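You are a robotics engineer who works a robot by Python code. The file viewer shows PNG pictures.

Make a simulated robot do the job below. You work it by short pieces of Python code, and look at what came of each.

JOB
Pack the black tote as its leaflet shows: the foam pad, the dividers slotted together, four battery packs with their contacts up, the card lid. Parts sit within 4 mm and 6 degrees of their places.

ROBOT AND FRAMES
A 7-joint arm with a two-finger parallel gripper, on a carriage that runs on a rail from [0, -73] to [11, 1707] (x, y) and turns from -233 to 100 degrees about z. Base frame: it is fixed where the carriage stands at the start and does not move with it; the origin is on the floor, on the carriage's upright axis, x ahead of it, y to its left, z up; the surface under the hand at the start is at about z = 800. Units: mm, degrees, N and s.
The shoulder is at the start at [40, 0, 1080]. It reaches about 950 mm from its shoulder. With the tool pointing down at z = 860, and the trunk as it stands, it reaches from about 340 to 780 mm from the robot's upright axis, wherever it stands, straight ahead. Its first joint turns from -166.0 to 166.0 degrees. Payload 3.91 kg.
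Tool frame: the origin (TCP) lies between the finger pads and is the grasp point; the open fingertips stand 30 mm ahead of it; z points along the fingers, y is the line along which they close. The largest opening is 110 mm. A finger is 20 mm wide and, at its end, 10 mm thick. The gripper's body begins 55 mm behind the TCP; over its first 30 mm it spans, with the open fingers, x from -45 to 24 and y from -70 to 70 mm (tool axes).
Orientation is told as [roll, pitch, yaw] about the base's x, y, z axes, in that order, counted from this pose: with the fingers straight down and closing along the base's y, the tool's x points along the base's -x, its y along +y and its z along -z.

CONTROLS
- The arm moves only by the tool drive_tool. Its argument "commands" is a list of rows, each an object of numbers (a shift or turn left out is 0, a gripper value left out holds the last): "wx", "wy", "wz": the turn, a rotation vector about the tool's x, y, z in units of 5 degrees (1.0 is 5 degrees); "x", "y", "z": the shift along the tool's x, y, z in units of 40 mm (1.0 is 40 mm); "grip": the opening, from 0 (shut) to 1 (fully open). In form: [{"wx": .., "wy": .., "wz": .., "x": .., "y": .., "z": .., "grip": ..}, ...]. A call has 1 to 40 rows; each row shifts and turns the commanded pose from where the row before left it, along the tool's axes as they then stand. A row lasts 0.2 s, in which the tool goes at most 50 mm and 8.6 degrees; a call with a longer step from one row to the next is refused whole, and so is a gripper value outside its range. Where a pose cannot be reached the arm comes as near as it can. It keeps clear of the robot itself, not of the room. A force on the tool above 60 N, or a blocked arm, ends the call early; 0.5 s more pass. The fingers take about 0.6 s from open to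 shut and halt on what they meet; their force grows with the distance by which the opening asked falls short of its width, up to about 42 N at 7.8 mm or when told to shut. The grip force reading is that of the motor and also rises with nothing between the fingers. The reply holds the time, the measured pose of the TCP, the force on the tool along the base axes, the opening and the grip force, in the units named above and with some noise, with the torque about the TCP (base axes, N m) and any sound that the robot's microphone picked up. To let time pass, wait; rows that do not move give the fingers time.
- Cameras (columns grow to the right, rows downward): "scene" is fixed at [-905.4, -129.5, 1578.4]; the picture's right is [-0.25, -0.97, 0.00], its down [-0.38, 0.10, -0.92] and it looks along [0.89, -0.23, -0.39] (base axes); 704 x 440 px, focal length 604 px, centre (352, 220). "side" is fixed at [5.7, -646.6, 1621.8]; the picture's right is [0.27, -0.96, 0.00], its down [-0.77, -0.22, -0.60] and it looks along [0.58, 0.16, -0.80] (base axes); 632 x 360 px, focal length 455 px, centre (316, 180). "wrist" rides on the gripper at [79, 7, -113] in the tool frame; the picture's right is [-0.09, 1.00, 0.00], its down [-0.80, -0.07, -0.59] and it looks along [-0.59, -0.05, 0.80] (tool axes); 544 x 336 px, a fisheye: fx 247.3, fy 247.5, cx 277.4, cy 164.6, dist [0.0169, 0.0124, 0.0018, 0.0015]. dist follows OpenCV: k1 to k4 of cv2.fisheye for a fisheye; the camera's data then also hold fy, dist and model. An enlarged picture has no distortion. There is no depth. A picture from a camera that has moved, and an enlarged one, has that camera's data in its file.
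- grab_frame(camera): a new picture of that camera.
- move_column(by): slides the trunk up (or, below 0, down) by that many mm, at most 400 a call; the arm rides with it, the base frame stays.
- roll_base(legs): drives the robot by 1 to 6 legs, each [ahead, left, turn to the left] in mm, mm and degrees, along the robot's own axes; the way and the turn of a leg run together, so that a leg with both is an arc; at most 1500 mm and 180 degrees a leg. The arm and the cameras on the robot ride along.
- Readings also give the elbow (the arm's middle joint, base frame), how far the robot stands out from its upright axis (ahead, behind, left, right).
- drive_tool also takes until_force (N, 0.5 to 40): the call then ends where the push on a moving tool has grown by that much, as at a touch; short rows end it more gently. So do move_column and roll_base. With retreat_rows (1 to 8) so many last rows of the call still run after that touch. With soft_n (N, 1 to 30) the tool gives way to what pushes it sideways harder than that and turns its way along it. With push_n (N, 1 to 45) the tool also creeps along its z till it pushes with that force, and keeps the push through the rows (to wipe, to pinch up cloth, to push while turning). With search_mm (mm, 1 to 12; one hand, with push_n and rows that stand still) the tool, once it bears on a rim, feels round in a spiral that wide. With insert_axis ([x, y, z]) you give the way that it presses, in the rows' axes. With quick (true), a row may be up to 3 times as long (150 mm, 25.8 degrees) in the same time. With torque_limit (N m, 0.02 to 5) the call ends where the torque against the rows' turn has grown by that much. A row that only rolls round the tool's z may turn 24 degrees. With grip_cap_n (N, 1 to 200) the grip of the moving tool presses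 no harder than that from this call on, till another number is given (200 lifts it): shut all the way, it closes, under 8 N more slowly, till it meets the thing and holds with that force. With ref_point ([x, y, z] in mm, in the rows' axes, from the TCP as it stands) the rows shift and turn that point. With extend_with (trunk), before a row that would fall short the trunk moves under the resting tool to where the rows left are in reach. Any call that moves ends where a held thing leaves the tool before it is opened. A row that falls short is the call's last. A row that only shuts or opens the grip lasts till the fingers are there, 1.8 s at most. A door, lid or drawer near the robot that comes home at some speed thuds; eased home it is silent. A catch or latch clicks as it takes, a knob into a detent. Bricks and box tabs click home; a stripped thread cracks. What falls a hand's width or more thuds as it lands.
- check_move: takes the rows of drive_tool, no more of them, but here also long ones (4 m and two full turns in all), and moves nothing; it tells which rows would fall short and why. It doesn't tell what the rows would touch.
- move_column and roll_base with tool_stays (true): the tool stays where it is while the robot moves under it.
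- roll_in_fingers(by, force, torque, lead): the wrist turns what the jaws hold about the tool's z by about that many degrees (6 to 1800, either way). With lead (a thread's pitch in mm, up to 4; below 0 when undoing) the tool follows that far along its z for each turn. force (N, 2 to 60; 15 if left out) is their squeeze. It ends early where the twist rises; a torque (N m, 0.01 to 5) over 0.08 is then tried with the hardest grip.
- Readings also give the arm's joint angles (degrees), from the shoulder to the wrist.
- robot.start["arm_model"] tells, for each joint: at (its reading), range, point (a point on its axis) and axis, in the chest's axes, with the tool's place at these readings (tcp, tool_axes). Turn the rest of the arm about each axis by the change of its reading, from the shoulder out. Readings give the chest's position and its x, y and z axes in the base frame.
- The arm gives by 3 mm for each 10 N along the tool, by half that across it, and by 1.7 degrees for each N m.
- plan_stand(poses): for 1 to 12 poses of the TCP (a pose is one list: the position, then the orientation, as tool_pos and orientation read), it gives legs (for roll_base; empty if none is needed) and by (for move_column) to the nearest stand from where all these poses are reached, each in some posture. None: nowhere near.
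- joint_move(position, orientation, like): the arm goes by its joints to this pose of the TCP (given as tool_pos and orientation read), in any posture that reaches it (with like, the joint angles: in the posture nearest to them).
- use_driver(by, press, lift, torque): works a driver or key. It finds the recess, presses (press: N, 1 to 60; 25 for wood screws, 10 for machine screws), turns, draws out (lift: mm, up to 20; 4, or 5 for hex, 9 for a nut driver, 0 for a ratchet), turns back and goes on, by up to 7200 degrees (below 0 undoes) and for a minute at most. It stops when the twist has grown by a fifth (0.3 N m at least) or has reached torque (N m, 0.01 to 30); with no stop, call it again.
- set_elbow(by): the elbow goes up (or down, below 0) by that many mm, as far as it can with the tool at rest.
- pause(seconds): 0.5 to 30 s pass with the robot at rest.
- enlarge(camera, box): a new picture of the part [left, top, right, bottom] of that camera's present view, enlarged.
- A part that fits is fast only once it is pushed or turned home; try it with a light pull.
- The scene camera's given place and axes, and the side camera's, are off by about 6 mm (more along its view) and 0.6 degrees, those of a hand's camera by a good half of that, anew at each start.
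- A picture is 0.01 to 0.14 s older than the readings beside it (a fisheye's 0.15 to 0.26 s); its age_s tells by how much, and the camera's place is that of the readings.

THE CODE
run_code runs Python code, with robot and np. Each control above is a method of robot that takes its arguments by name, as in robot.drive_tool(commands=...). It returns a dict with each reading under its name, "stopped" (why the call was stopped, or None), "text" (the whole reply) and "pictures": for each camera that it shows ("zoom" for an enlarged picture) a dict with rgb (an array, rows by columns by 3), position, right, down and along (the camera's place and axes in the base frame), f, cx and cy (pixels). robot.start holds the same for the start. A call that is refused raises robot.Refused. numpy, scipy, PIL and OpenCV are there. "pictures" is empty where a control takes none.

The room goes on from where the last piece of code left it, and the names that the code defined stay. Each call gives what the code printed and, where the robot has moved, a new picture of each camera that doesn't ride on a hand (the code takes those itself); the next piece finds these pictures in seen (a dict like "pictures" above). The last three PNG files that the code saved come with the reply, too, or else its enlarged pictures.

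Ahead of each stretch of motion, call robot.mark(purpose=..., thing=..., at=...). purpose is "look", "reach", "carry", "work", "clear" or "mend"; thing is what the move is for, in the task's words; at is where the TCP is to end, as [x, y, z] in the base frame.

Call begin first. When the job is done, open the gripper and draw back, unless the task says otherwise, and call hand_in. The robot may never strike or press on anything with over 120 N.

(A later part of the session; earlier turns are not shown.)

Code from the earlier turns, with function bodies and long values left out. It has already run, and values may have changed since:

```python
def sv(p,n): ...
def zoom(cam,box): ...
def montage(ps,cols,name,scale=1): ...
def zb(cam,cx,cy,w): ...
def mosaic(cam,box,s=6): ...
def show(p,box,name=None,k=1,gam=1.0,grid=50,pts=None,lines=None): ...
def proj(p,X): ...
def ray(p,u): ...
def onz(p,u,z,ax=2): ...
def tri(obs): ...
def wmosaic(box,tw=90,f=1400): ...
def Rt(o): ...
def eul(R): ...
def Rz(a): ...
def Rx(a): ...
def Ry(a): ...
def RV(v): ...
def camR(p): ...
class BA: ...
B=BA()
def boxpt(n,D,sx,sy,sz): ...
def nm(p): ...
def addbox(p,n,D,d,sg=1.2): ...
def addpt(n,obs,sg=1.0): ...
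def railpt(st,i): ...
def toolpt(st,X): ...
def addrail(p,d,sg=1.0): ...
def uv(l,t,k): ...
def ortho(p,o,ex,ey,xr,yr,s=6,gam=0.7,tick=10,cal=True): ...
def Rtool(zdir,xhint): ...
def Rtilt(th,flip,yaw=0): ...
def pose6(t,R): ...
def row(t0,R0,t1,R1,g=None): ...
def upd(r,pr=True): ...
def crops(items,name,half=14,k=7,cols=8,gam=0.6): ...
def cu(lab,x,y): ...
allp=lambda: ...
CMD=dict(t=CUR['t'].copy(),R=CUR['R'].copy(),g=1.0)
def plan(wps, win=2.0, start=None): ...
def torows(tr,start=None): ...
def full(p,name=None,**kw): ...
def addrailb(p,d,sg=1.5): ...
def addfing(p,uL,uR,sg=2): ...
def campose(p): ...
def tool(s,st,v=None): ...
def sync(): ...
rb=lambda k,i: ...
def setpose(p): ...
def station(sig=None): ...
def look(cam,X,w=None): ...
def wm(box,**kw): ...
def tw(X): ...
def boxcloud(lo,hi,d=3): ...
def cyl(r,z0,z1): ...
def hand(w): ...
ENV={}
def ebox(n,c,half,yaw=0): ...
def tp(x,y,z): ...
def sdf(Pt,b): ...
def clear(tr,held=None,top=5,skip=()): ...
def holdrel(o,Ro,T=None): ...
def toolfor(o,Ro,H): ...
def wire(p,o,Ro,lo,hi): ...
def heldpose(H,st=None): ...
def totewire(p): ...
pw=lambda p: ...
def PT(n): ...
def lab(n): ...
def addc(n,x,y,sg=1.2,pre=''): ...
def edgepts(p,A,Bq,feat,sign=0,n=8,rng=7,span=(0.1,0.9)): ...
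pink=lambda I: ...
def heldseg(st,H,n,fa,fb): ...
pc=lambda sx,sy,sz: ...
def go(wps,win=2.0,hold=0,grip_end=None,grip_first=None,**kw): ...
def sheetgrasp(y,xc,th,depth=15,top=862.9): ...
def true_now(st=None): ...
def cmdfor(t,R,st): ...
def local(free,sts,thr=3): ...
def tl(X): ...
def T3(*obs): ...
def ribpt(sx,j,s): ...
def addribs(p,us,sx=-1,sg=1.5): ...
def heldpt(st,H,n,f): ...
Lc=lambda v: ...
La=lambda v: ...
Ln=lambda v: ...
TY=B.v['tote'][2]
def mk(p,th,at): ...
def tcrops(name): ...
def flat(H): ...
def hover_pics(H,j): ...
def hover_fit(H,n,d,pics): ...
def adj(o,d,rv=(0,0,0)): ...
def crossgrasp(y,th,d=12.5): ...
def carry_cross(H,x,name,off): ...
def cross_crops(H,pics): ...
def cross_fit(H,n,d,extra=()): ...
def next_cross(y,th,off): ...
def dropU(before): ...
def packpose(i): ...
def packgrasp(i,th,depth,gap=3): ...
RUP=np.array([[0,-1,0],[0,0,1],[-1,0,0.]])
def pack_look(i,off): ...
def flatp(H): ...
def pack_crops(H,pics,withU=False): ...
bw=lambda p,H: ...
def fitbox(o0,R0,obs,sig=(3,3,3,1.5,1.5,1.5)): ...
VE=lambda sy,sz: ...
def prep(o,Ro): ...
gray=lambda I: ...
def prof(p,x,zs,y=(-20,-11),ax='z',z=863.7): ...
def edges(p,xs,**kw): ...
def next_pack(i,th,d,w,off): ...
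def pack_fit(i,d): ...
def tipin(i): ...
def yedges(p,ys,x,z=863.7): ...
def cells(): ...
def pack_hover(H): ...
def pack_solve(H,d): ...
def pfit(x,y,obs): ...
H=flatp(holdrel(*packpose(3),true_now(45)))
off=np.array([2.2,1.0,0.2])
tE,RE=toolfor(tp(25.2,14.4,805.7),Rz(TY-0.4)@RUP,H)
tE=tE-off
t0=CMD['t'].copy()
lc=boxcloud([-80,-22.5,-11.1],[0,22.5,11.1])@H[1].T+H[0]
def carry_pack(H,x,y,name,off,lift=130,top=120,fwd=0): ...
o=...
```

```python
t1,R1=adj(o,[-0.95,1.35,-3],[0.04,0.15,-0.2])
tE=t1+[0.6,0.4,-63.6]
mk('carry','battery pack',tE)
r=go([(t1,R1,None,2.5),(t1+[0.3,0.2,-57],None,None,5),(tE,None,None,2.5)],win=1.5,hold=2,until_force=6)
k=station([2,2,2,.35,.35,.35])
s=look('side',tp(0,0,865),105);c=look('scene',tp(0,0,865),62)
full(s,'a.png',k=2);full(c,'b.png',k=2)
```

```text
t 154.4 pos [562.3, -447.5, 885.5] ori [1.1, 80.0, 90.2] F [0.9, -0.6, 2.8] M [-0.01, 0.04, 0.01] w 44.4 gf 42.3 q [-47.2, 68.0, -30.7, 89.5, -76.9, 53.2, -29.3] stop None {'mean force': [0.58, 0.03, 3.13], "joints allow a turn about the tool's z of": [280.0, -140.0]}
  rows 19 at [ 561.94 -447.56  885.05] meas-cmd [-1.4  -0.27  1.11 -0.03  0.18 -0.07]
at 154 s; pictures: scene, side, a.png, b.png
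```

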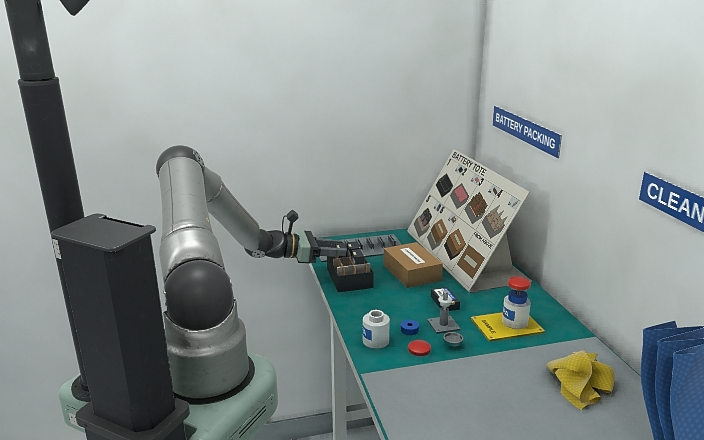

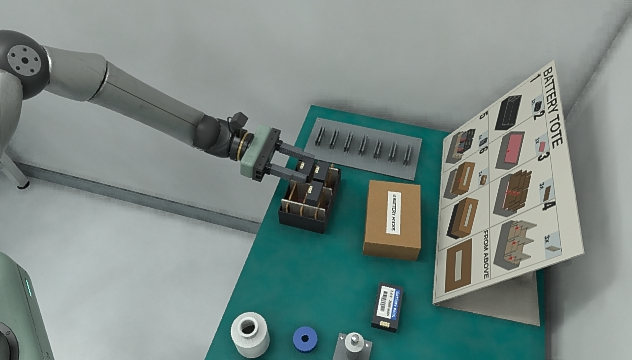

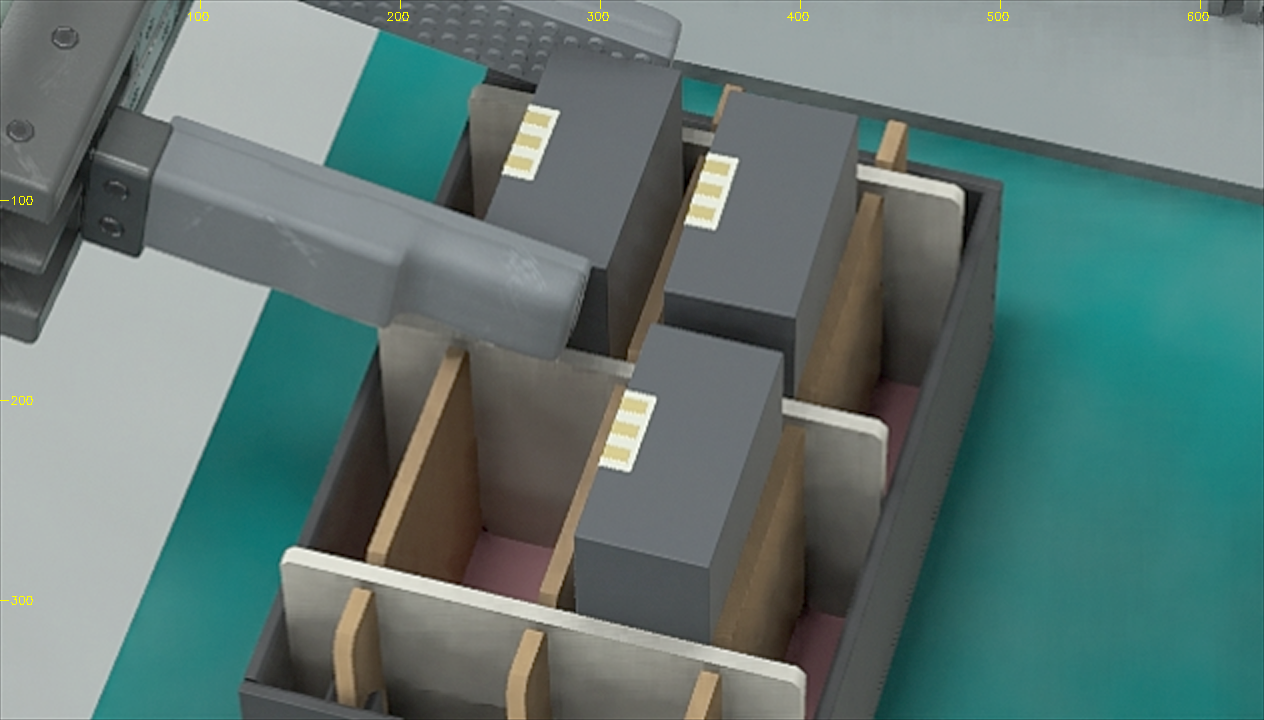

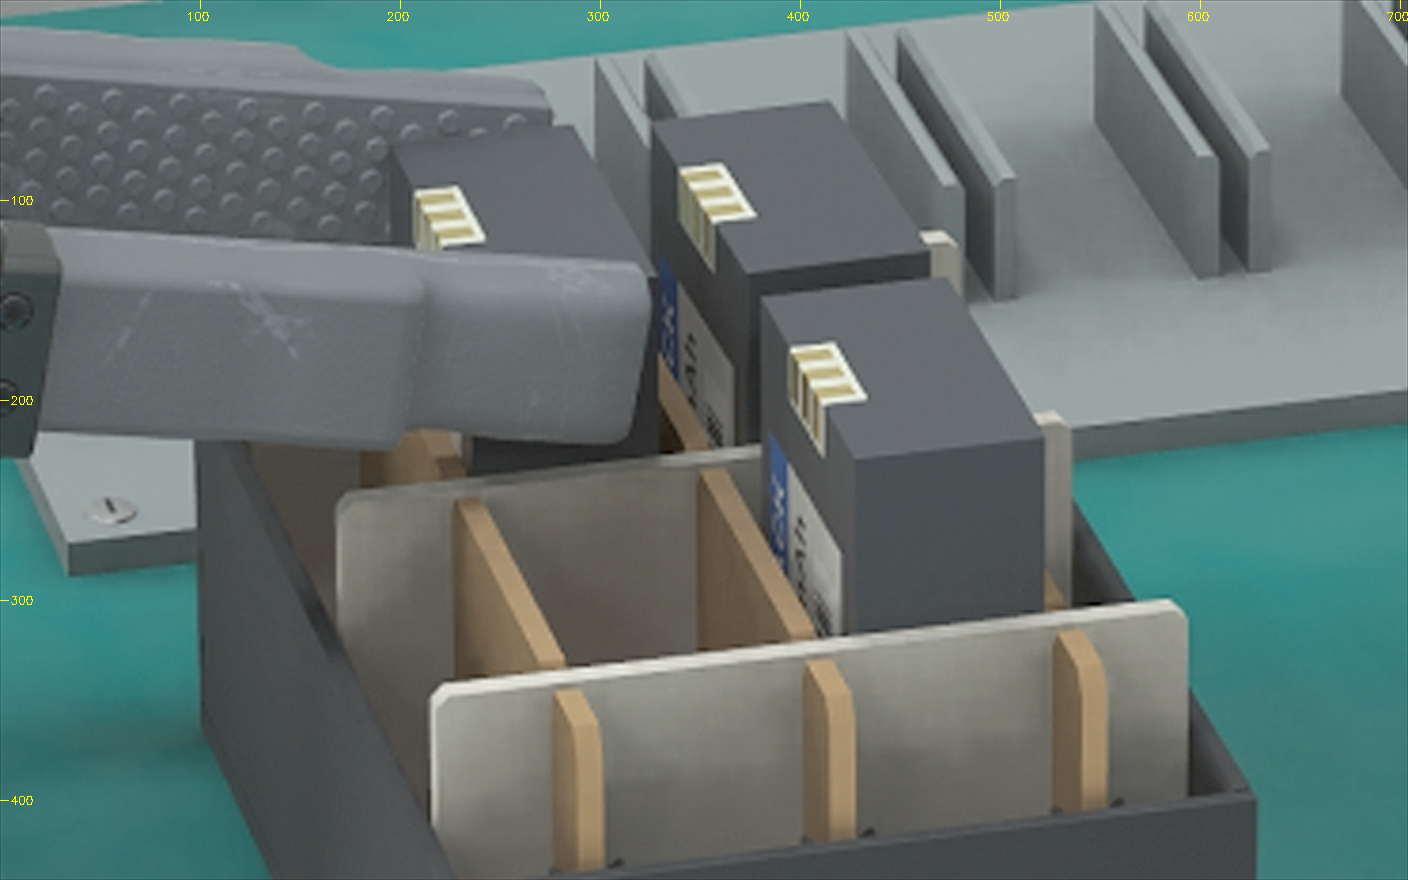

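```python
P3=pfit(25,14,[(s,{'fr':(681,70),'nr':(607,268),'vnr':(610,350),'vfr':(683,150)}),(c,{'fl':(391,146),'fr':(574,124),'nr':(657,274),'vnr':(658,440),'vfl':(391,240)})])
P1=pfit(24,-16,[(s,{'fl':(733,91),'fr':(858,114),'nr':(795,318),'nl':(664,293),'vnr':(794,395)}),(c,{'fl':(650,122),'fr':(830,100),'nr':(930,250),'nl':(749,273),'vnl':(749,440)})])
P2=pfit(-28,-16,[(s,{'fl':(652,323),'fr':(783,352),'nr':(709,567),'nl':(574,536),'vnr':(711,638),'vnl':(577,610)}),(c,{'fl':(760,297),'fr':(947,277),'nr':(1044,437),'nl':(857,459),'vnl':(857,630),'vnr':(1044,608)})])
for n,a,b in [('near L',(291,551),(447,688)),('far R',(957,188),(943,235)),('mid R',(879,425),(1056,416)),('near R',(796,671),(1172,605))]:
    print(n,T3((s,np.array(a)/2),(c,np.array(b)/2)))
print(ENV.keys())
```

```text
res [ 0.74  0.1  -0.21 -0.29 -0.61  0.07 -0.55 -0.67 -0.77  0.38  0.06  0.33  0.83  0.57] sd [0.66 0.75 0.27 0.59 0.42 0.3 ]
bottom [ 24.43  15.93 806.16] top [ 24.95  16.22 886.15] rot [-0.21  0.37 -0.  ]
 centre [ 24.69  16.08 846.15]
res [-1.23 -0.63  0.4   0.56  0.09  0.04 -0.24 -0.91  0.07  0.08  0.02  0.   -0.02  0.83  0.15 -0.63  0.22  0.3 ] sd [0.54 0.68 0.22 0.51 0.31 0.29]
bottom [ 23.17 -16.83 806.28] top [ 23.02 -16.5  886.28] rot [-0.24 -0.1   1.71]
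 centre [ 23.09 -16.67 846.28]
res [-0.08 -0.44  0.12 -0.09  0.17  0.23  0.2  -0.02 -0.76  0.05  0.28  0.33 -0.38 -0.18  0.82 -0.01 -0.73  0.02 -0.37  0.68] sd [0.48 0.62 0.2  0.47 0.3  0.27]
bottom [-28.95 -17.01 806.02] top [-29.12 -16.94 886.02] rot [-0.05 -0.12  0.45]
 centre [-29.03 -16.97 846.02]
near L [-52.97  43.81 863.57   0.28]
far R [ 53.42 -43.72 862.88   0.08]
mid R [ -0.18 -43.7  862.93   0.08]
near R [-52.36 -43.46 862.79   0.09]
dict_keys(['table', 'wl', 'wr', 'wn', 'wf', 'lid', 'p4', 'bottle', 'neck', 'pump', 'pump2', 'leaf', 'TL1', 'TL2', 'TL3', 'TW1', 'TW2', 'TW3', 'B1', 'B2'])
at 154 s; pictures: none, as the robot has not moved
```

```python
w=wm([200,80,360,198],f=1400);full(w,'a.png',k=1.2)
s2=look('side',tp(0,15,880),50);full(s2,'b.png',k=2)
print(w['rgb'].shape)
```

```text
(713, 975, 3)
at 154 s; pictures: a.png, b.png
```

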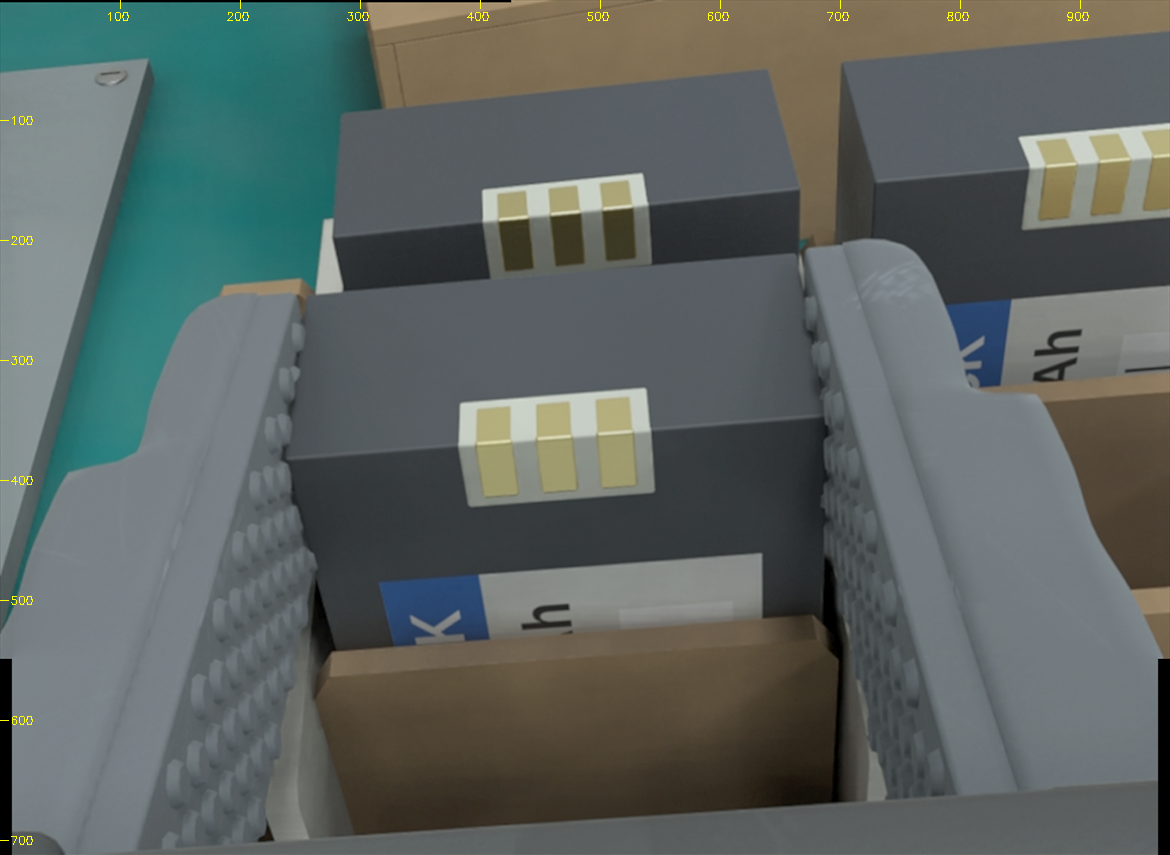

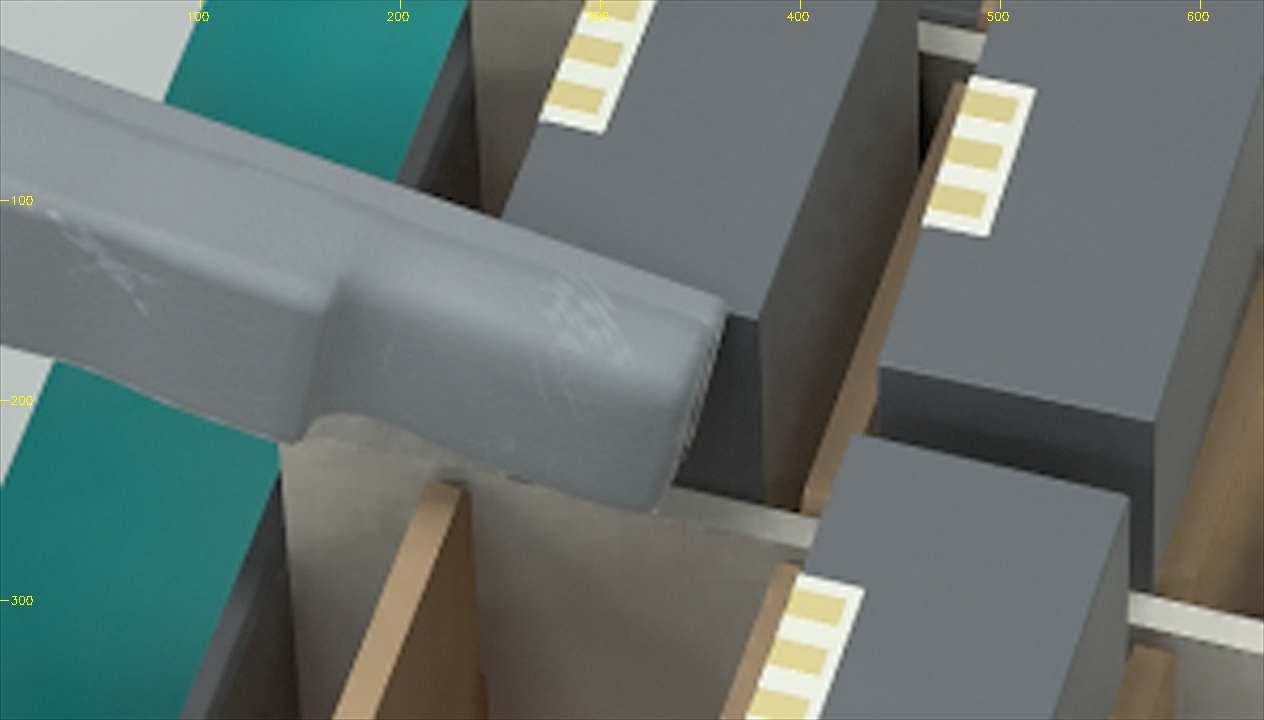

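```python
t0=CMD['t'].copy();tE=t0+[2.4,-1.4,0.5]
mk('carry','battery pack',tE)
r=go([(t0+[0.6,-0.3,1.3],None,None,1.5),(t0+[2.4,-1.4,1.3],None,None,2),(tE,None,None,1)],win=1,hold=2,until_force=6)
k=station([2,2,2,.35,.35,.35])
s=look('side',tp(0,0,865),105);c=look('scene',tp(0,0,865),62)
full(s,'a.png',k=2);full(c,'b.png',k=2)
```

```text
t 155.8 pos [563.1, -449.7, 884.6] ori [0.6, 79.7, 89.8] F [-0.4, 0.5, -0.2] M [-0.01, 0.04, 0.0] w 44.4 gf 42.0 q [-47.0, 68.0, -30.7, 89.3, -76.9, 53.0, -29.5] stop None {'mean force': [0.18, -0.08, -0.31], "joints allow a turn about the tool's z of": [280.0, -140.0]}
  rows 6 at [ 563.18 -449.75  884.85] meas-cmd [-2.56 -1.06  0.41  0.15 -0.04 -0.01]
at 156 s; pictures: scene, side, a.png, b.png
```

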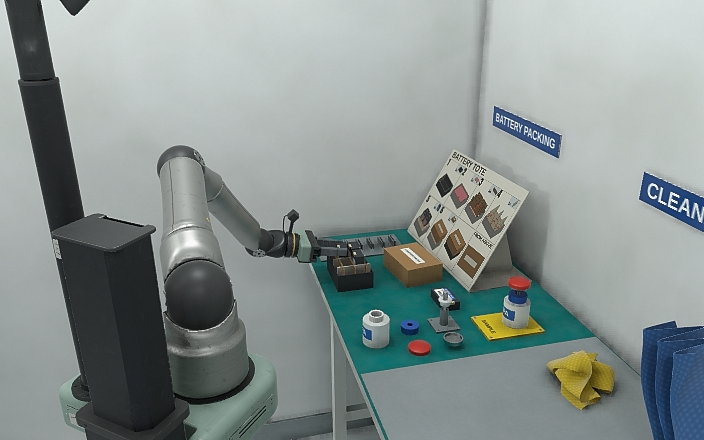

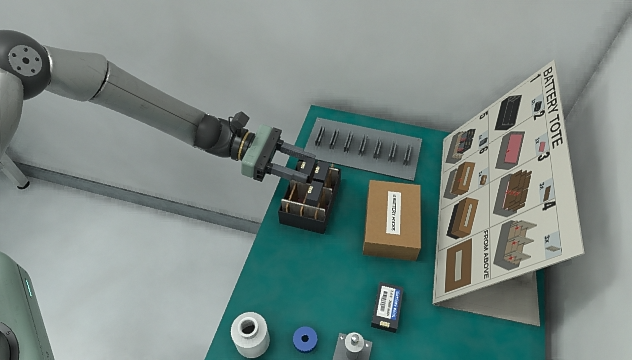

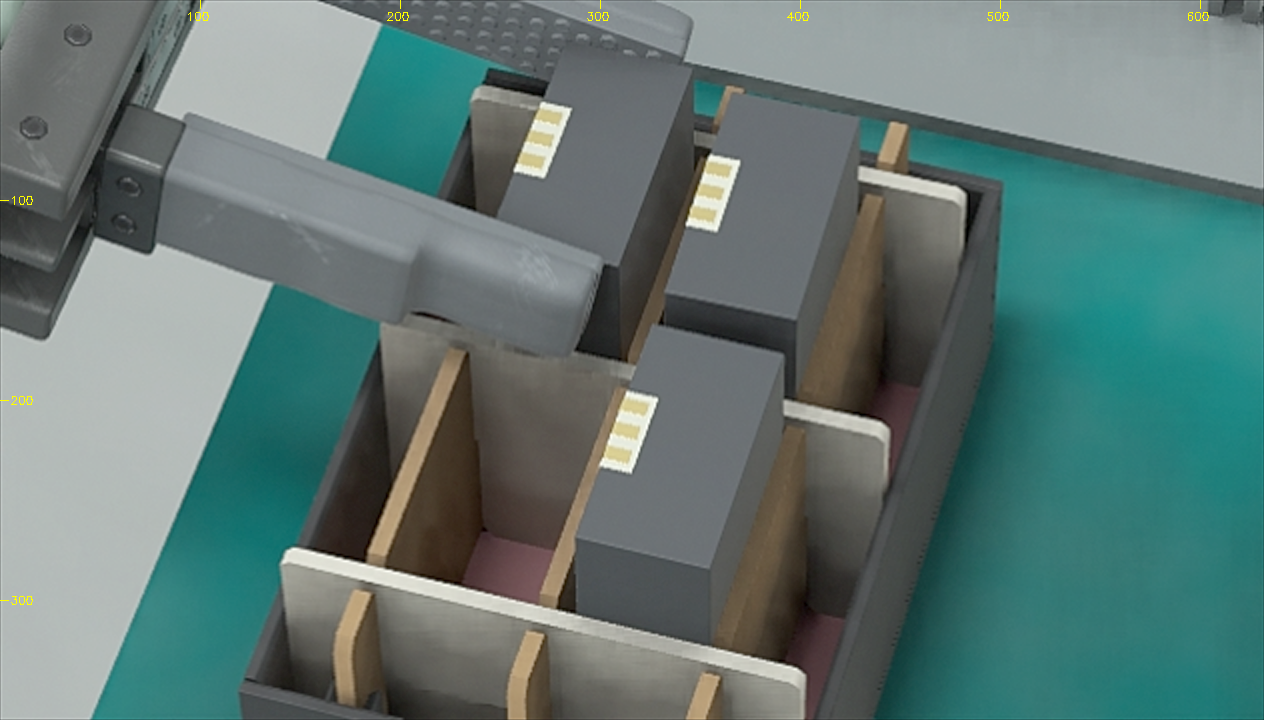

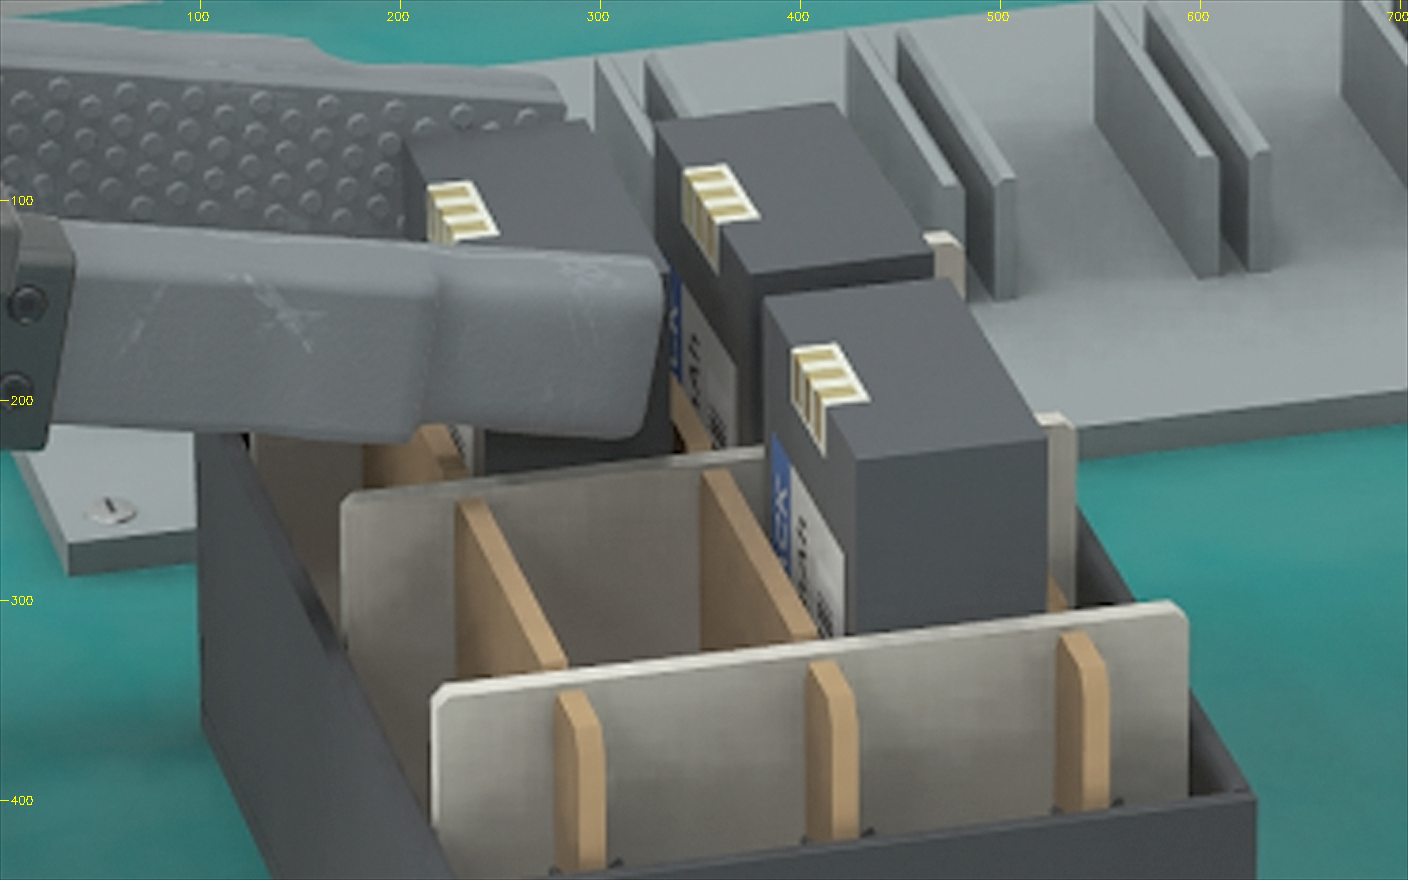

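```python
P3=pfit(25,14,[(s,{'fr':(692,68),'nr':(619,266),'vnr':(622,350),'vfr':(695,150)}),(c,{'fl':(404,141),'fr':(587,119),'nr':(670,268),'vnr':(672,440),'vfl':(404,235)})])
print(T3((s,np.array([692,68])/2),(c,np.array([587,119])/2)),T3((s,np.array([619,266])/2),(c,np.array([670,268])/2)))
for x in(-53,-1,51): print('x',x,[edges(s,np.arange(x-4,x+4,.05),y=y) for y in((-41,-34),(6,24),(34,41))])
```

```text
res [ 1.    0.12 -0.25 -0.41 -0.59 -0.12 -0.54 -0.55 -0.85  0.27  0.13  0.4   0.7   0.71] sd [0.66 0.72 0.27 0.57 0.42 0.31]
bottom [ 25.23  13.89 806.25] top [ 25.84  14.4  886.24] rot [-0.36  0.44  0.01]
 centre [ 25.54  14.14 846.25]
[ 47.81   2.92 886.68   0.19] [  3.06   3.11 886.67   0.12]
x -53 [[(-55.35, 6.9), (-52.2, -13.9)], [(-55.25, 7.8), (-52.05, -14.7)], [(-55.15, 7.8), (-51.95, -15.4)]]
x -1 [[(-3.2, 6.4), (-0.05, -10.3)], [(-3.15, -0.6), (-2.05, 0.3), (-1.0, 0.2), (-0.05, -1.0), (0.9, 0.2)], [(-3.1, -1.1), (-0.05, -3.8), (0.9, 3.1)]]
x 51 [[(49.75, 7.6), (52.9, -10.6)], [(47.8, 0.0), (48.35, -0.0), (48.75, 0.0), (49.1, -0.0), (49.65, -0.0), (50.15, 0.0), (50.6, 0.0), (51.0, -0.0), (51.5, 0.0), (52.25, -0.0), (52.9, 0.0), (53.65, -0.0), (54.35, 0.0), (54.85, -0.0)], [(49.25, 2.8), (52.4, -6.9)]]
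at 156 s; pictures: none, as the robot has not moved
```

```python
ebox('B3',tp(27,14.2,846.2),[22.6,11.4,40.1],TY)
for th in(0,2.5,5,7.5):
    for d in(8,9.5,11.5):
        t,R=packgrasp(4,th,d,gap=4);print(th,d,clear([(t,R,60/110)],skip=['p4','table'],top=3))
for th in (2.5,5):
    t,R=packgrasp(4,th,9.5,gap=4);H4=holdrel(*packpose(4),(t,R));tE,RE=toolfor(tp(-28,14.4,806),Rz(TY-0.4)@RUP,H4);print(clear([(tE,RE,.41)],top=6))
print(ENV['pump'],ENV['pump2'])
```

```text
0 8 [(('rail', 'pump2'), 20.5), (('body', 'pump'), 24.7), (('rail', 'pump'), 25.3)]
0 9.5 [(('rail', 'pump2'), 21.7), (('body', 'pump'), 26.0), (('rail', 'pump'), 26.7)]
0 11.5 [(('rail', 'pump2'), 23.3), (('body', 'pump'), 27.8), (('rail', 'pump'), 28.7)]
2.5 8 [(('rail', 'pump2'), 17.2), (('body', 'pump'), 20.5), (('rail', 'pump'), 21.3)]
2.5 9.5 [(('rail', 'pump2'), 18.4), (('body', 'pump'), 21.7), (('rail', 'pump'), 22.8)]
2.5 11.5 [(('rail', 'pump2'), 19.9), (('body', 'pump'), 23.4), (('rail', 'pump'), 24.8)]
5 8 [(('rail', 'pump2'), 14.2), (('body', 'pump'), 16.3), (('rail', 'pump'), 17.2)]
5 9.5 [(('rail', 'pump2'), 15.2), (('body', 'pump'), 17.5), (('rail', 'pump'), 18.7)]
5 11.5 [(('rail', 'pump2'), 16.6), (('body', 'pump'), 19.1), (('rail', 'pump'), 20.7)]
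7.5 8 [(('rail', 'pump2'), 11.4), (('body', 'pump'), 12.4), (('rail', 'pump'), 13.2)]
7.5 9.5 [(('rail', 'pump2'), 12.2), (('body', 'pump'), 13.4), (('rail', 'pump'), 14.7)]
7.5 11.5 [(('rail', 'pump2'), 13.4), (('body', 'pump'), 14.9), (('rail', 'pump'), 16.7)]
[(('fm', 'B3'), -0.5), (('fp', 'TW3'), 12.8), (('fm', 'TW1'), 12.8), (('fp', 'TL1'), 13.0), (('fm', 'TL1'), 13.0), (('fm', 'B1'), 13.0)]
[(('fm', 'B3'), -0.5), (('fp', 'TW3'), 12.8), (('fm', 'TW1'), 12.8), (('fm', 'B1'), 13.4), (('fp', 'TL1'), 13.9), (('fm', 'TL1'), 13.9)]
(array([ 248.4, -643.6,  846. ]), array([ 6.,  6., 48.]), array([[1., 0., 0.],
       [0., 1., 0.],
       [0., 0., 1.]])) (array([ 248.4, -643.6,  840. ]), array([15., 15., 35.]), array([[1., 0., 0.],
       [0., 1., 0.],
       [0., 0., 1.]]))
at 156 s; pictures: none, as the robot has not moved
```

```python
t0=CMD['t']+[1.7,0.2,0]
mk('carry','battery pack',t0)
r=go([(t0,None,None,1.7)],win=1,hold=1,until_force=6)
off=np.array([1.45,-0.7,0.45]);tG,RG=packgrasp(4,5,9.5,gap=4.5);tG=tG-off
mk('clear','battery pack',t0+[0,0,40]);r=go([],grip_first=55)
mk('reach','battery pack',tG)
wps=[(np.r_[t0[:2],930],None,55,18),(tG+[12,0,112],RG,60,36,8),(tG+[0,0,26],RG,60,26)]
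cl=clear(plan(wps)[2:]);print(cl,robot.check_move(commands=torows(plan(wps)))['text']);assert cl[0][1]>2
r=go(wps,hold=2);pack_look(4,off)
```

```text
t 156.6 pos [564.6, -449.8, 885.0] ori [1.2, 79.8, 90.1] F [-0.3, -0.3, 1.5] M [-0.06, 0.09, 0.01] w 44.4 gf 42.6 q [-46.9, 68.3, -30.6, 88.7, -76.6, 53.3, -29.9] stop None {"joints allow a turn about the tool's z of": [280.0, -140.0]}
  rows 3 at [ 565.71 -449.86  884.7 ] meas-cmd [-1.73 -1.37  0.26  0.03  0.05 -0.12]
t 157.6 pos [564.7, -449.6, 884.9] ori [1.2, 79.8, 90.1] F [-0.5, 0.6, 0.9] M [-0.03, -0.02, 0.01] w 55.1 gf 0.0 q [-46.9, 68.2, -30.6, 88.7, -76.7, 53.3, -29.8] stop None {'mean force': [-0.29, -0.37, 0.1], "joints allow a turn about the tool's z of": [280.0, -140.0]}
  rows 1 at [ 565.77 -449.68  884.63] meas-cmd [-1.67 -1.19  0.18  0.    0.05 -0.11]
[(('fm', 'p4'), 11.2), (('fp', 'p4'), 12.1), (('fm', 'B3'), 17.1), (('fp', 'B3'), 17.7), (('fp', 'B2'), 20.3)] every row is in reach
t 162.7 pos [300.3, -689.5, 859.2] ori [0.2, -4.9, 1.0] F [0.3, 0.2, 0.1] M [0.0, -0.01, -0.03] w 58.6 gf 0.1 q [29.3, 56.8, 6.5, 71.8, -1.1, 49.8, -67.4] stop None {'mean force': [0.14, -0.07, 0.18], "joints allow a turn about the tool's z of": [270.0, -130.0]}
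  rows 25 at [ 300.86 -689.55  859.54] meas-cmd [-1.26 -1.64  0.12  0.13  0.08 -0.05]
49
at 163 s; pictures: scene, side, b.png, a.png
```

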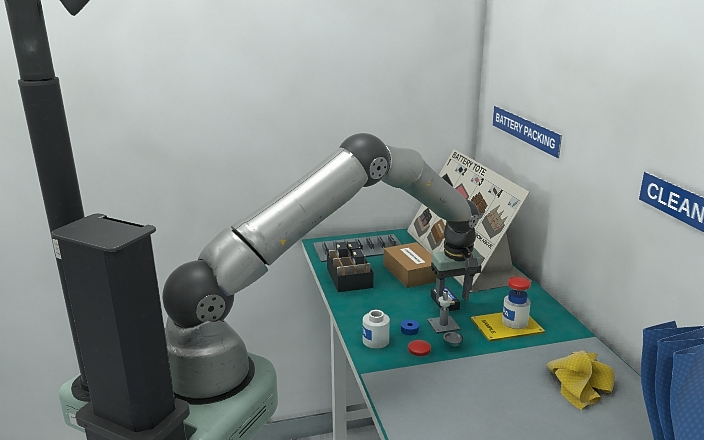

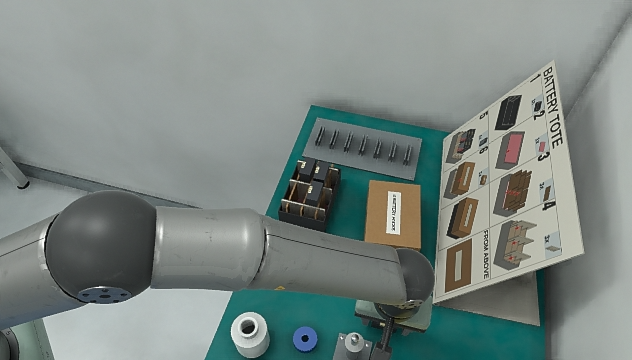

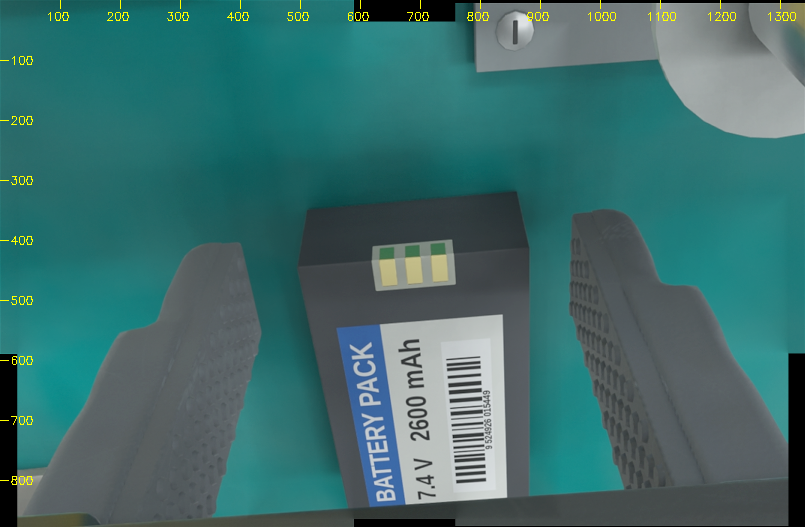

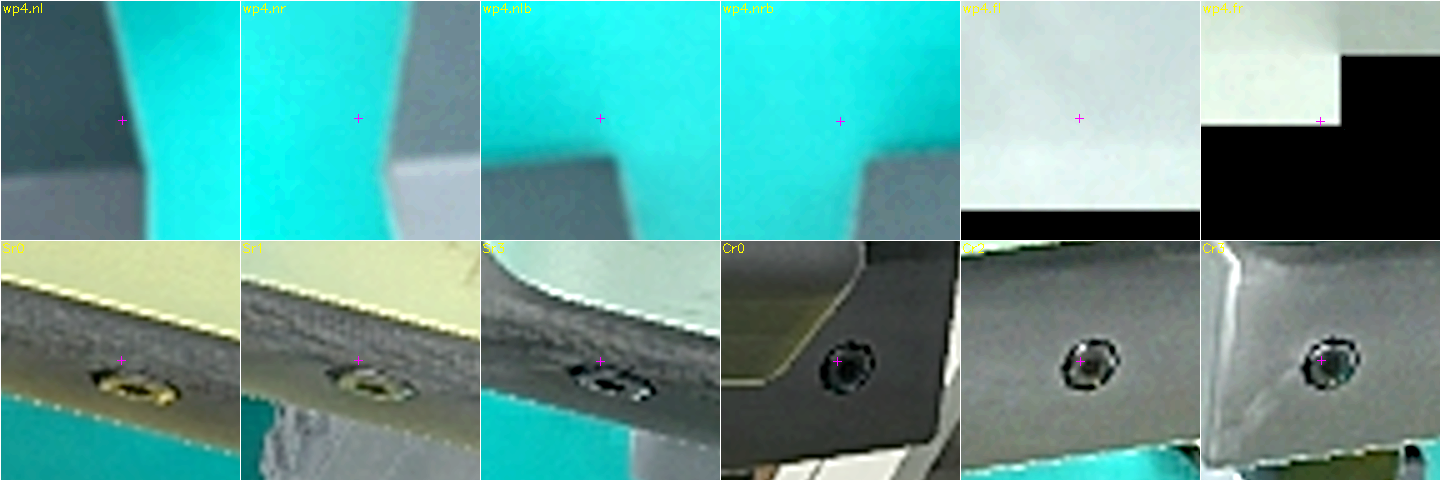

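```python
pack_fit(4,{'nl':(146,165),'nr':(385,163),'nlb':(616,153),'nrb':(865,160),'Sr0':(136,387),'Sr1':(372,385),'Sr3':(612,384),'Cr0':(848,367),'Cr2':(1090,364),'Cr3':(1331,364)})
tG,RG=cmdfor(*packgrasp(4,5,9.5,gap=4.5),49);print(tG-CMD['t'])
mk('reach','battery pack',tG)
r=go([(tG,RG,60,7)],win=1.5,hold=2,until_force=6)
pack_look(4,B.v['st49'][:3].copy())
s=look('side',tp(0,0,865),105);c=look('scene',tp(0,0,865),62)
montage([full(p,k=2) for p in(s,c)],1,'c.png')
```

```text
cost 2.147381966215414 n 26
st49 [ 0.41 -1.3   0.33  0.14  0.05 -0.02] +- [0.2  0.09 0.32 0.09 0.09 0.14]
[  1.04   0.6  -25.88]
t 164.5 pos [301.9, -688.4, 832.1] ori [0.3, -4.9, 1.1] F [0.5, 0.8, 0.5] M [0.02, 0.02, 0.03] w 58.6 gf 0.0 q [29.1, 59.3, 6.4, 71.5, -1.3, 47.7, -67.3] stop None {'mean force': [0.28, 0.1, -0.04], "joints allow a turn about the tool's z of": [270.0, -130.0]}
  rows 7 at [ 301.83 -688.42  832.62] meas-cmd [-1.32 -1.11 -0.92  0.25  0.16 -0.  ]
50
at 165 s; pictures: scene, side, b.png, a.png, c.png
```

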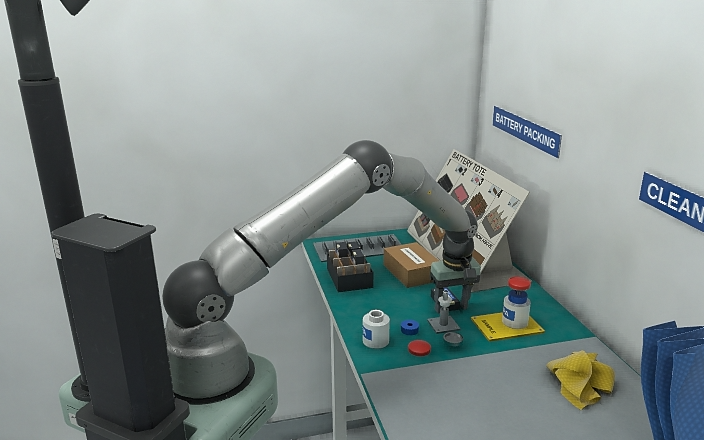

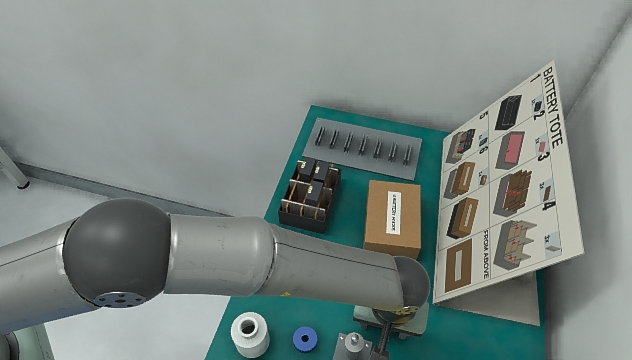

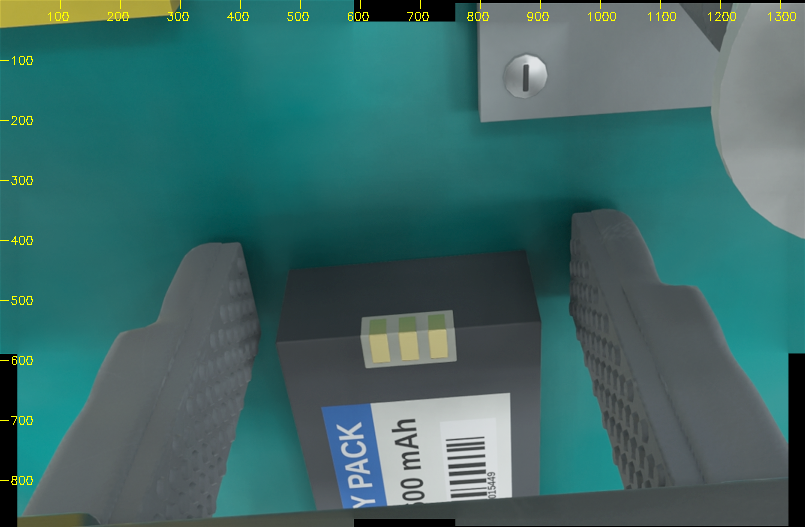

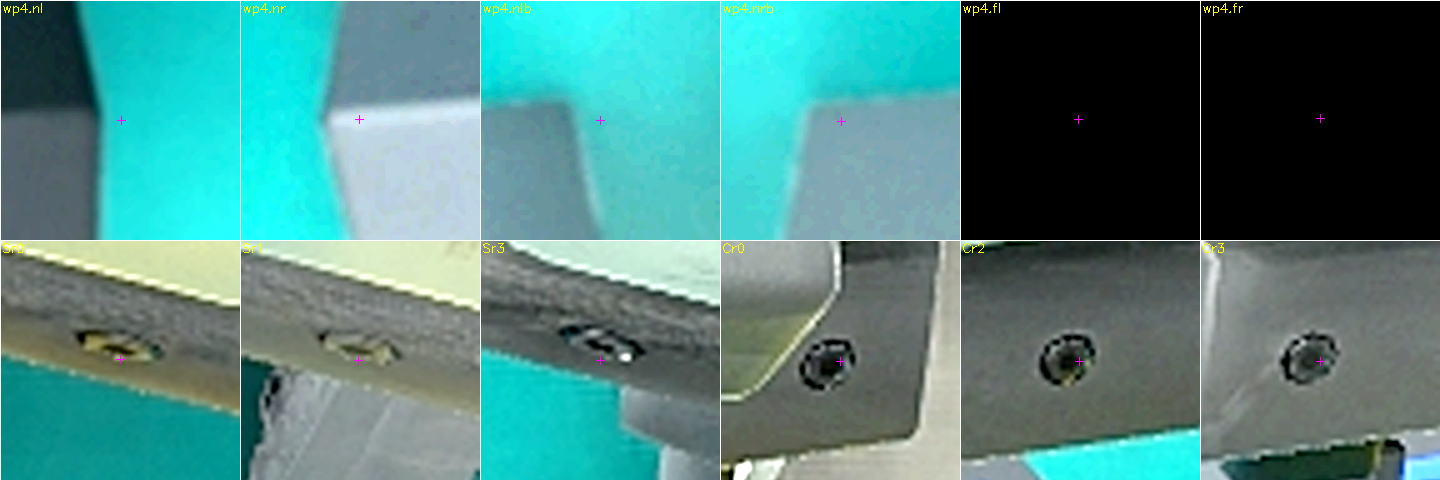

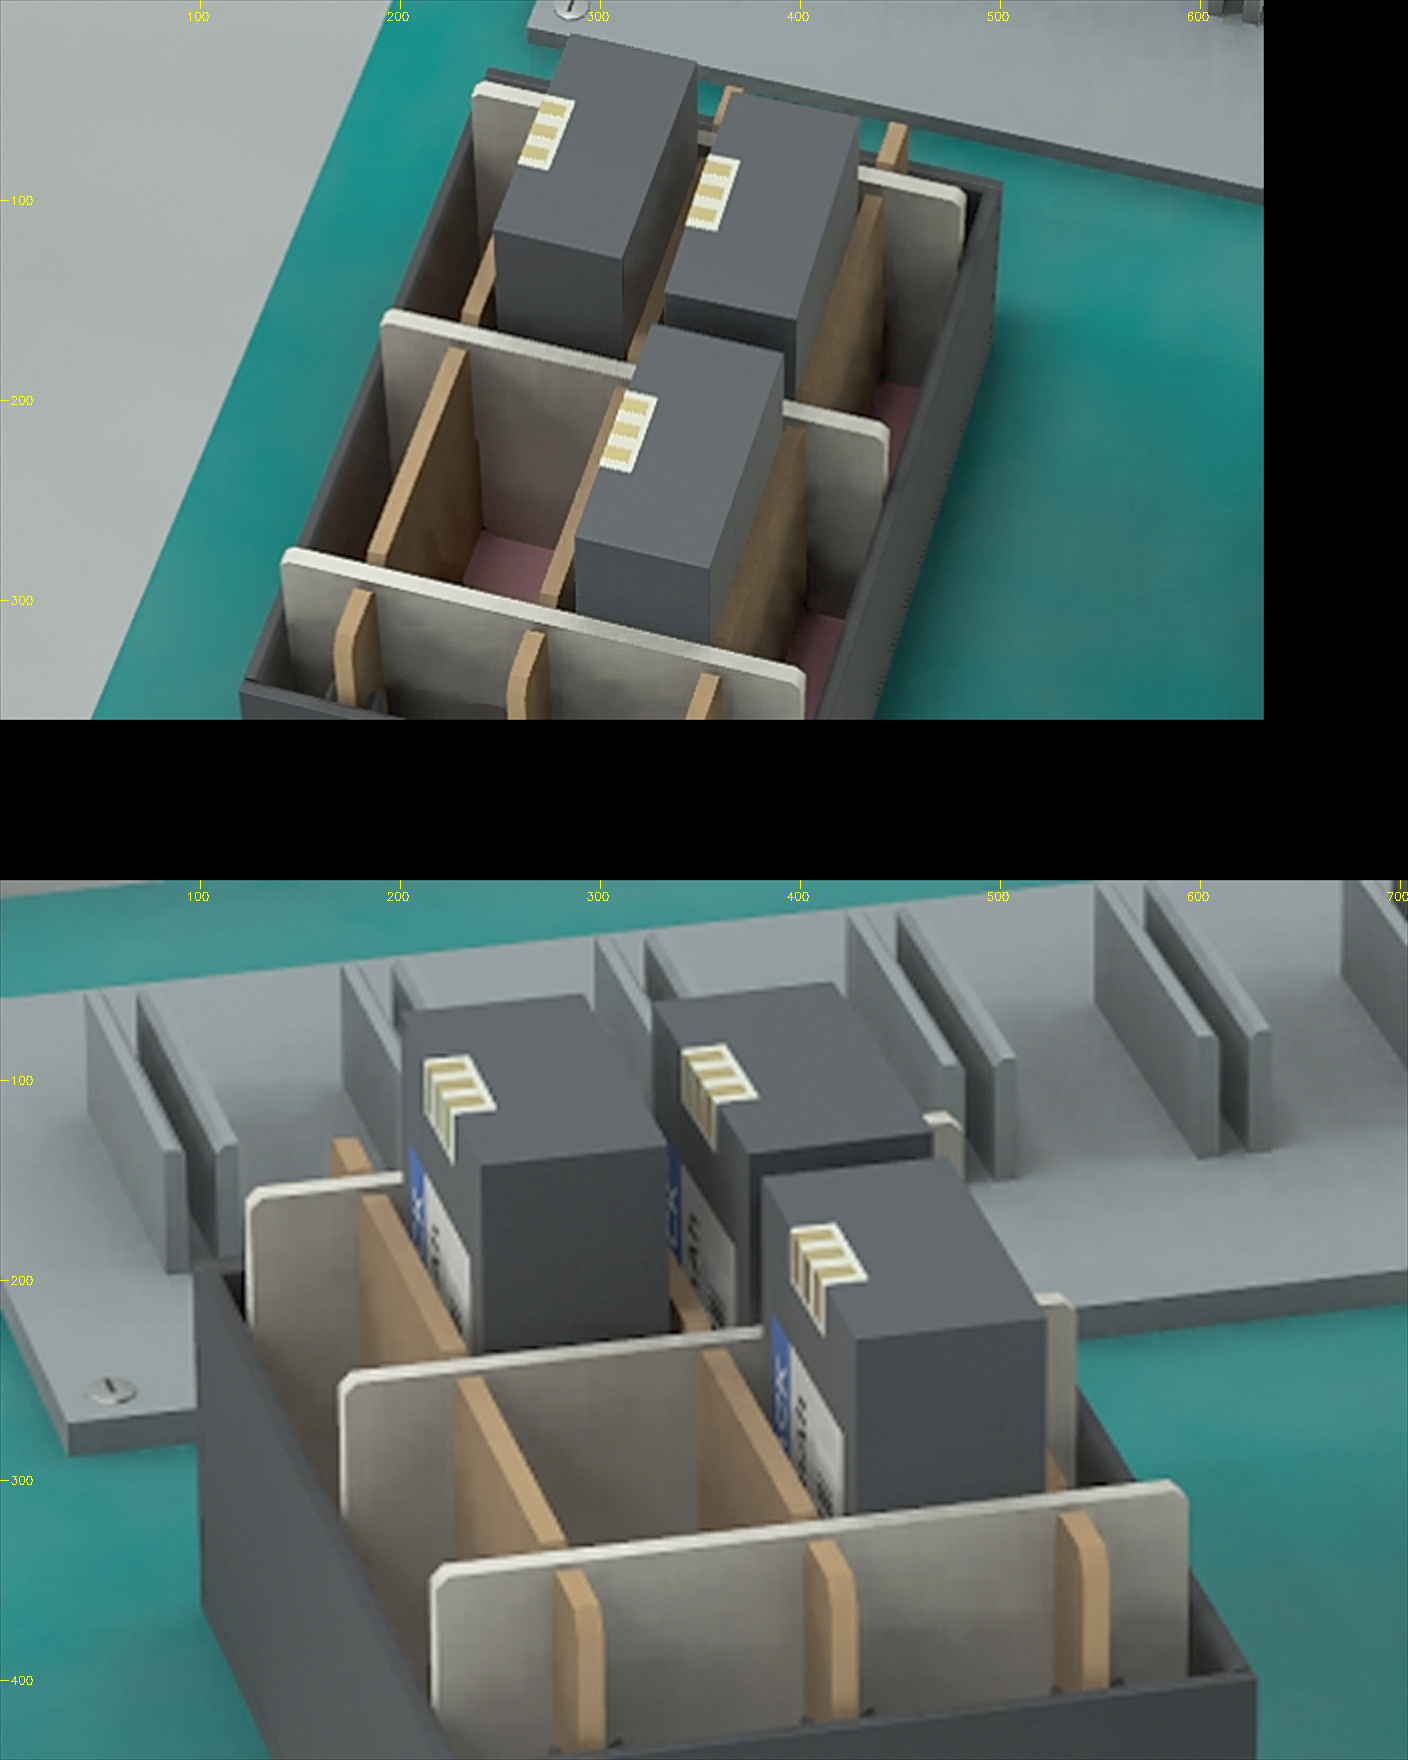

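```python
pack_fit(4,{'nl':(102,109),'nr':(324,119),'nlb':(571,95),'nrb':(808,102),'Sr0':(119,346),'Sr1':(358,346),'Sr3':(602,342),'Cr0':(828,364),'Cr2':(1067,360),'Cr3':(1308,358)})
tipin(4)
o8=lambda d:{k:(u[0],u[1]-880) for k,u in d.items()}
P3=pfit(25,14,[(s,{'fl':(571,34),'fr':(697,62),'nr':(622,259),'nl':(493,230),'vnr':(624,350),'vfr':(697,140),'vnl':(498,325)}),(c,o8({'fl':(402,1012),'fr':(585,994),'nr':(667,1145),'nl':(483,1163),'vnr':(668,1325),'vnl':(483,1340),'vfl':(402,1175)}))])
P1=pfit(24,-16,[(s,{'fl':(734,93),'fr':(860,117),'nr':(797,320),'nl':(665,293),'vnr':(796,395)}),(c,o8({'fl':(653,1003),'fr':(833,982),'nr':(932,1133),'nl':(751,1153),'vnl':(750,1320)}))])
P2=pfit(-28,-16,[(s,{'fl':(652,324),'fr':(783,353),'nr':(709,568),'nl':(575,537),'vnr':(712,638),'vnl':(577,610)}),(c,o8({'fl':(763,1178),'fr':(950,1158),'nr':(1046,1318),'nl':(858,1340),'vnl':(858,1510),'vnr':(1046,1488)}))])
for x in(-53,-1,51): print('x',x,[edges(s,np.arange(x-4,x+4,.05),y=y) for y in((-41,-34),(6,24) if x<0 else(33,40),(34,41))])
for y in(0,30): print('y',y,[yedges(s,np.arange(y-4,y+4,.05),x=x) for x in((-44,-30),(-28,-12))])
```

```text
cost 4.453228759737217 n 26
st50 [ 1.36 -0.84 -0.35  0.24  0.1  -0.07] +- [0.2  0.08 0.29 0.11 0.11 0.14]
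tip corner in pack [-9.49  0.5   3.83]
tip corner in pack [10.43  0.48  5.55]
res [ 0.38 -0.53  0.17 -0.1   0.02  0.18  0.11 -0.56 -0.66 -0.24 -0.6  -0.24 -0.03 -0.61  0.04  0.85  0.04 -0.42  0.43  0.48  0.2   0.53] sd [0.49 0.47 0.2  0.37 0.31 0.23]
bottom [ 27.22  14.87 806.33] top [ 27.35  14.22 886.33] rot [0.46 0.1  0.01]
 centre [ 27.29  14.55 846.33]
res [-0.71 -1.03  0.38  0.06 -0.14 -0.07  0.06 -0.42 -0.64  0.1   0.04  0.06  0.2   1.08 -0.22 -0.43  0.63  0.35] sd [0.57 0.72 0.23 0.53 0.33 0.28]
bottom [ 23.04 -16.57 806.04] top [ 22.97 -16.83 886.04] rot [ 0.19 -0.05  1.6 ]
 centre [ 23.   -16.7  846.04]
res [ 0.37 -0.29  0.54  0.17  0.3   0.46 -0.13  0.09 -1.11  0.21 -0.14  0.2  -0.75 -0.25  0.58 -0.04 -0.53 -0.07 -0.14  0.47] sd [0.48 0.6  0.2  0.45 0.3  0.28]
bottom [-29.18 -17.2  805.99] top [-29.34 -17.11 885.99] rot [-0.07 -0.11  0.33]
 centre [-29.26 -17.15 845.99]
x -53 [[(-55.3, 7.1), (-52.15, -13.1)], [(-55.15, 9.0), (-52.0, -14.3)], [(-55.1, 9.1), (-51.9, -15.3)]]
x -1 [[(-3.3, 6.3), (-0.15, -9.6)], [(-3.05, 5.6), (0.1, -8.8)], [(-2.95, 6.9), (0.25, -11.5)]]
x 51 [[(49.7, 7.7), (52.9, -9.7)], [(50.1, 9.1), (53.25, -11.6), (54.35, 1.5)], [(50.1, 8.8), (53.25, -12.0), (54.35, 1.5)]]
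y 0 [[(-1.55, 2.5), (-0.65, 1.8), (1.55, -5.9)], [(-0.45, -5.8), (1.5, -3.9)]]
y 30 [[(28.45, 8.2), (31.6, -8.9)], [(28.35, 8.1), (31.55, -6.5)]]
at 165 s; pictures: none, as the robot has not moved
```

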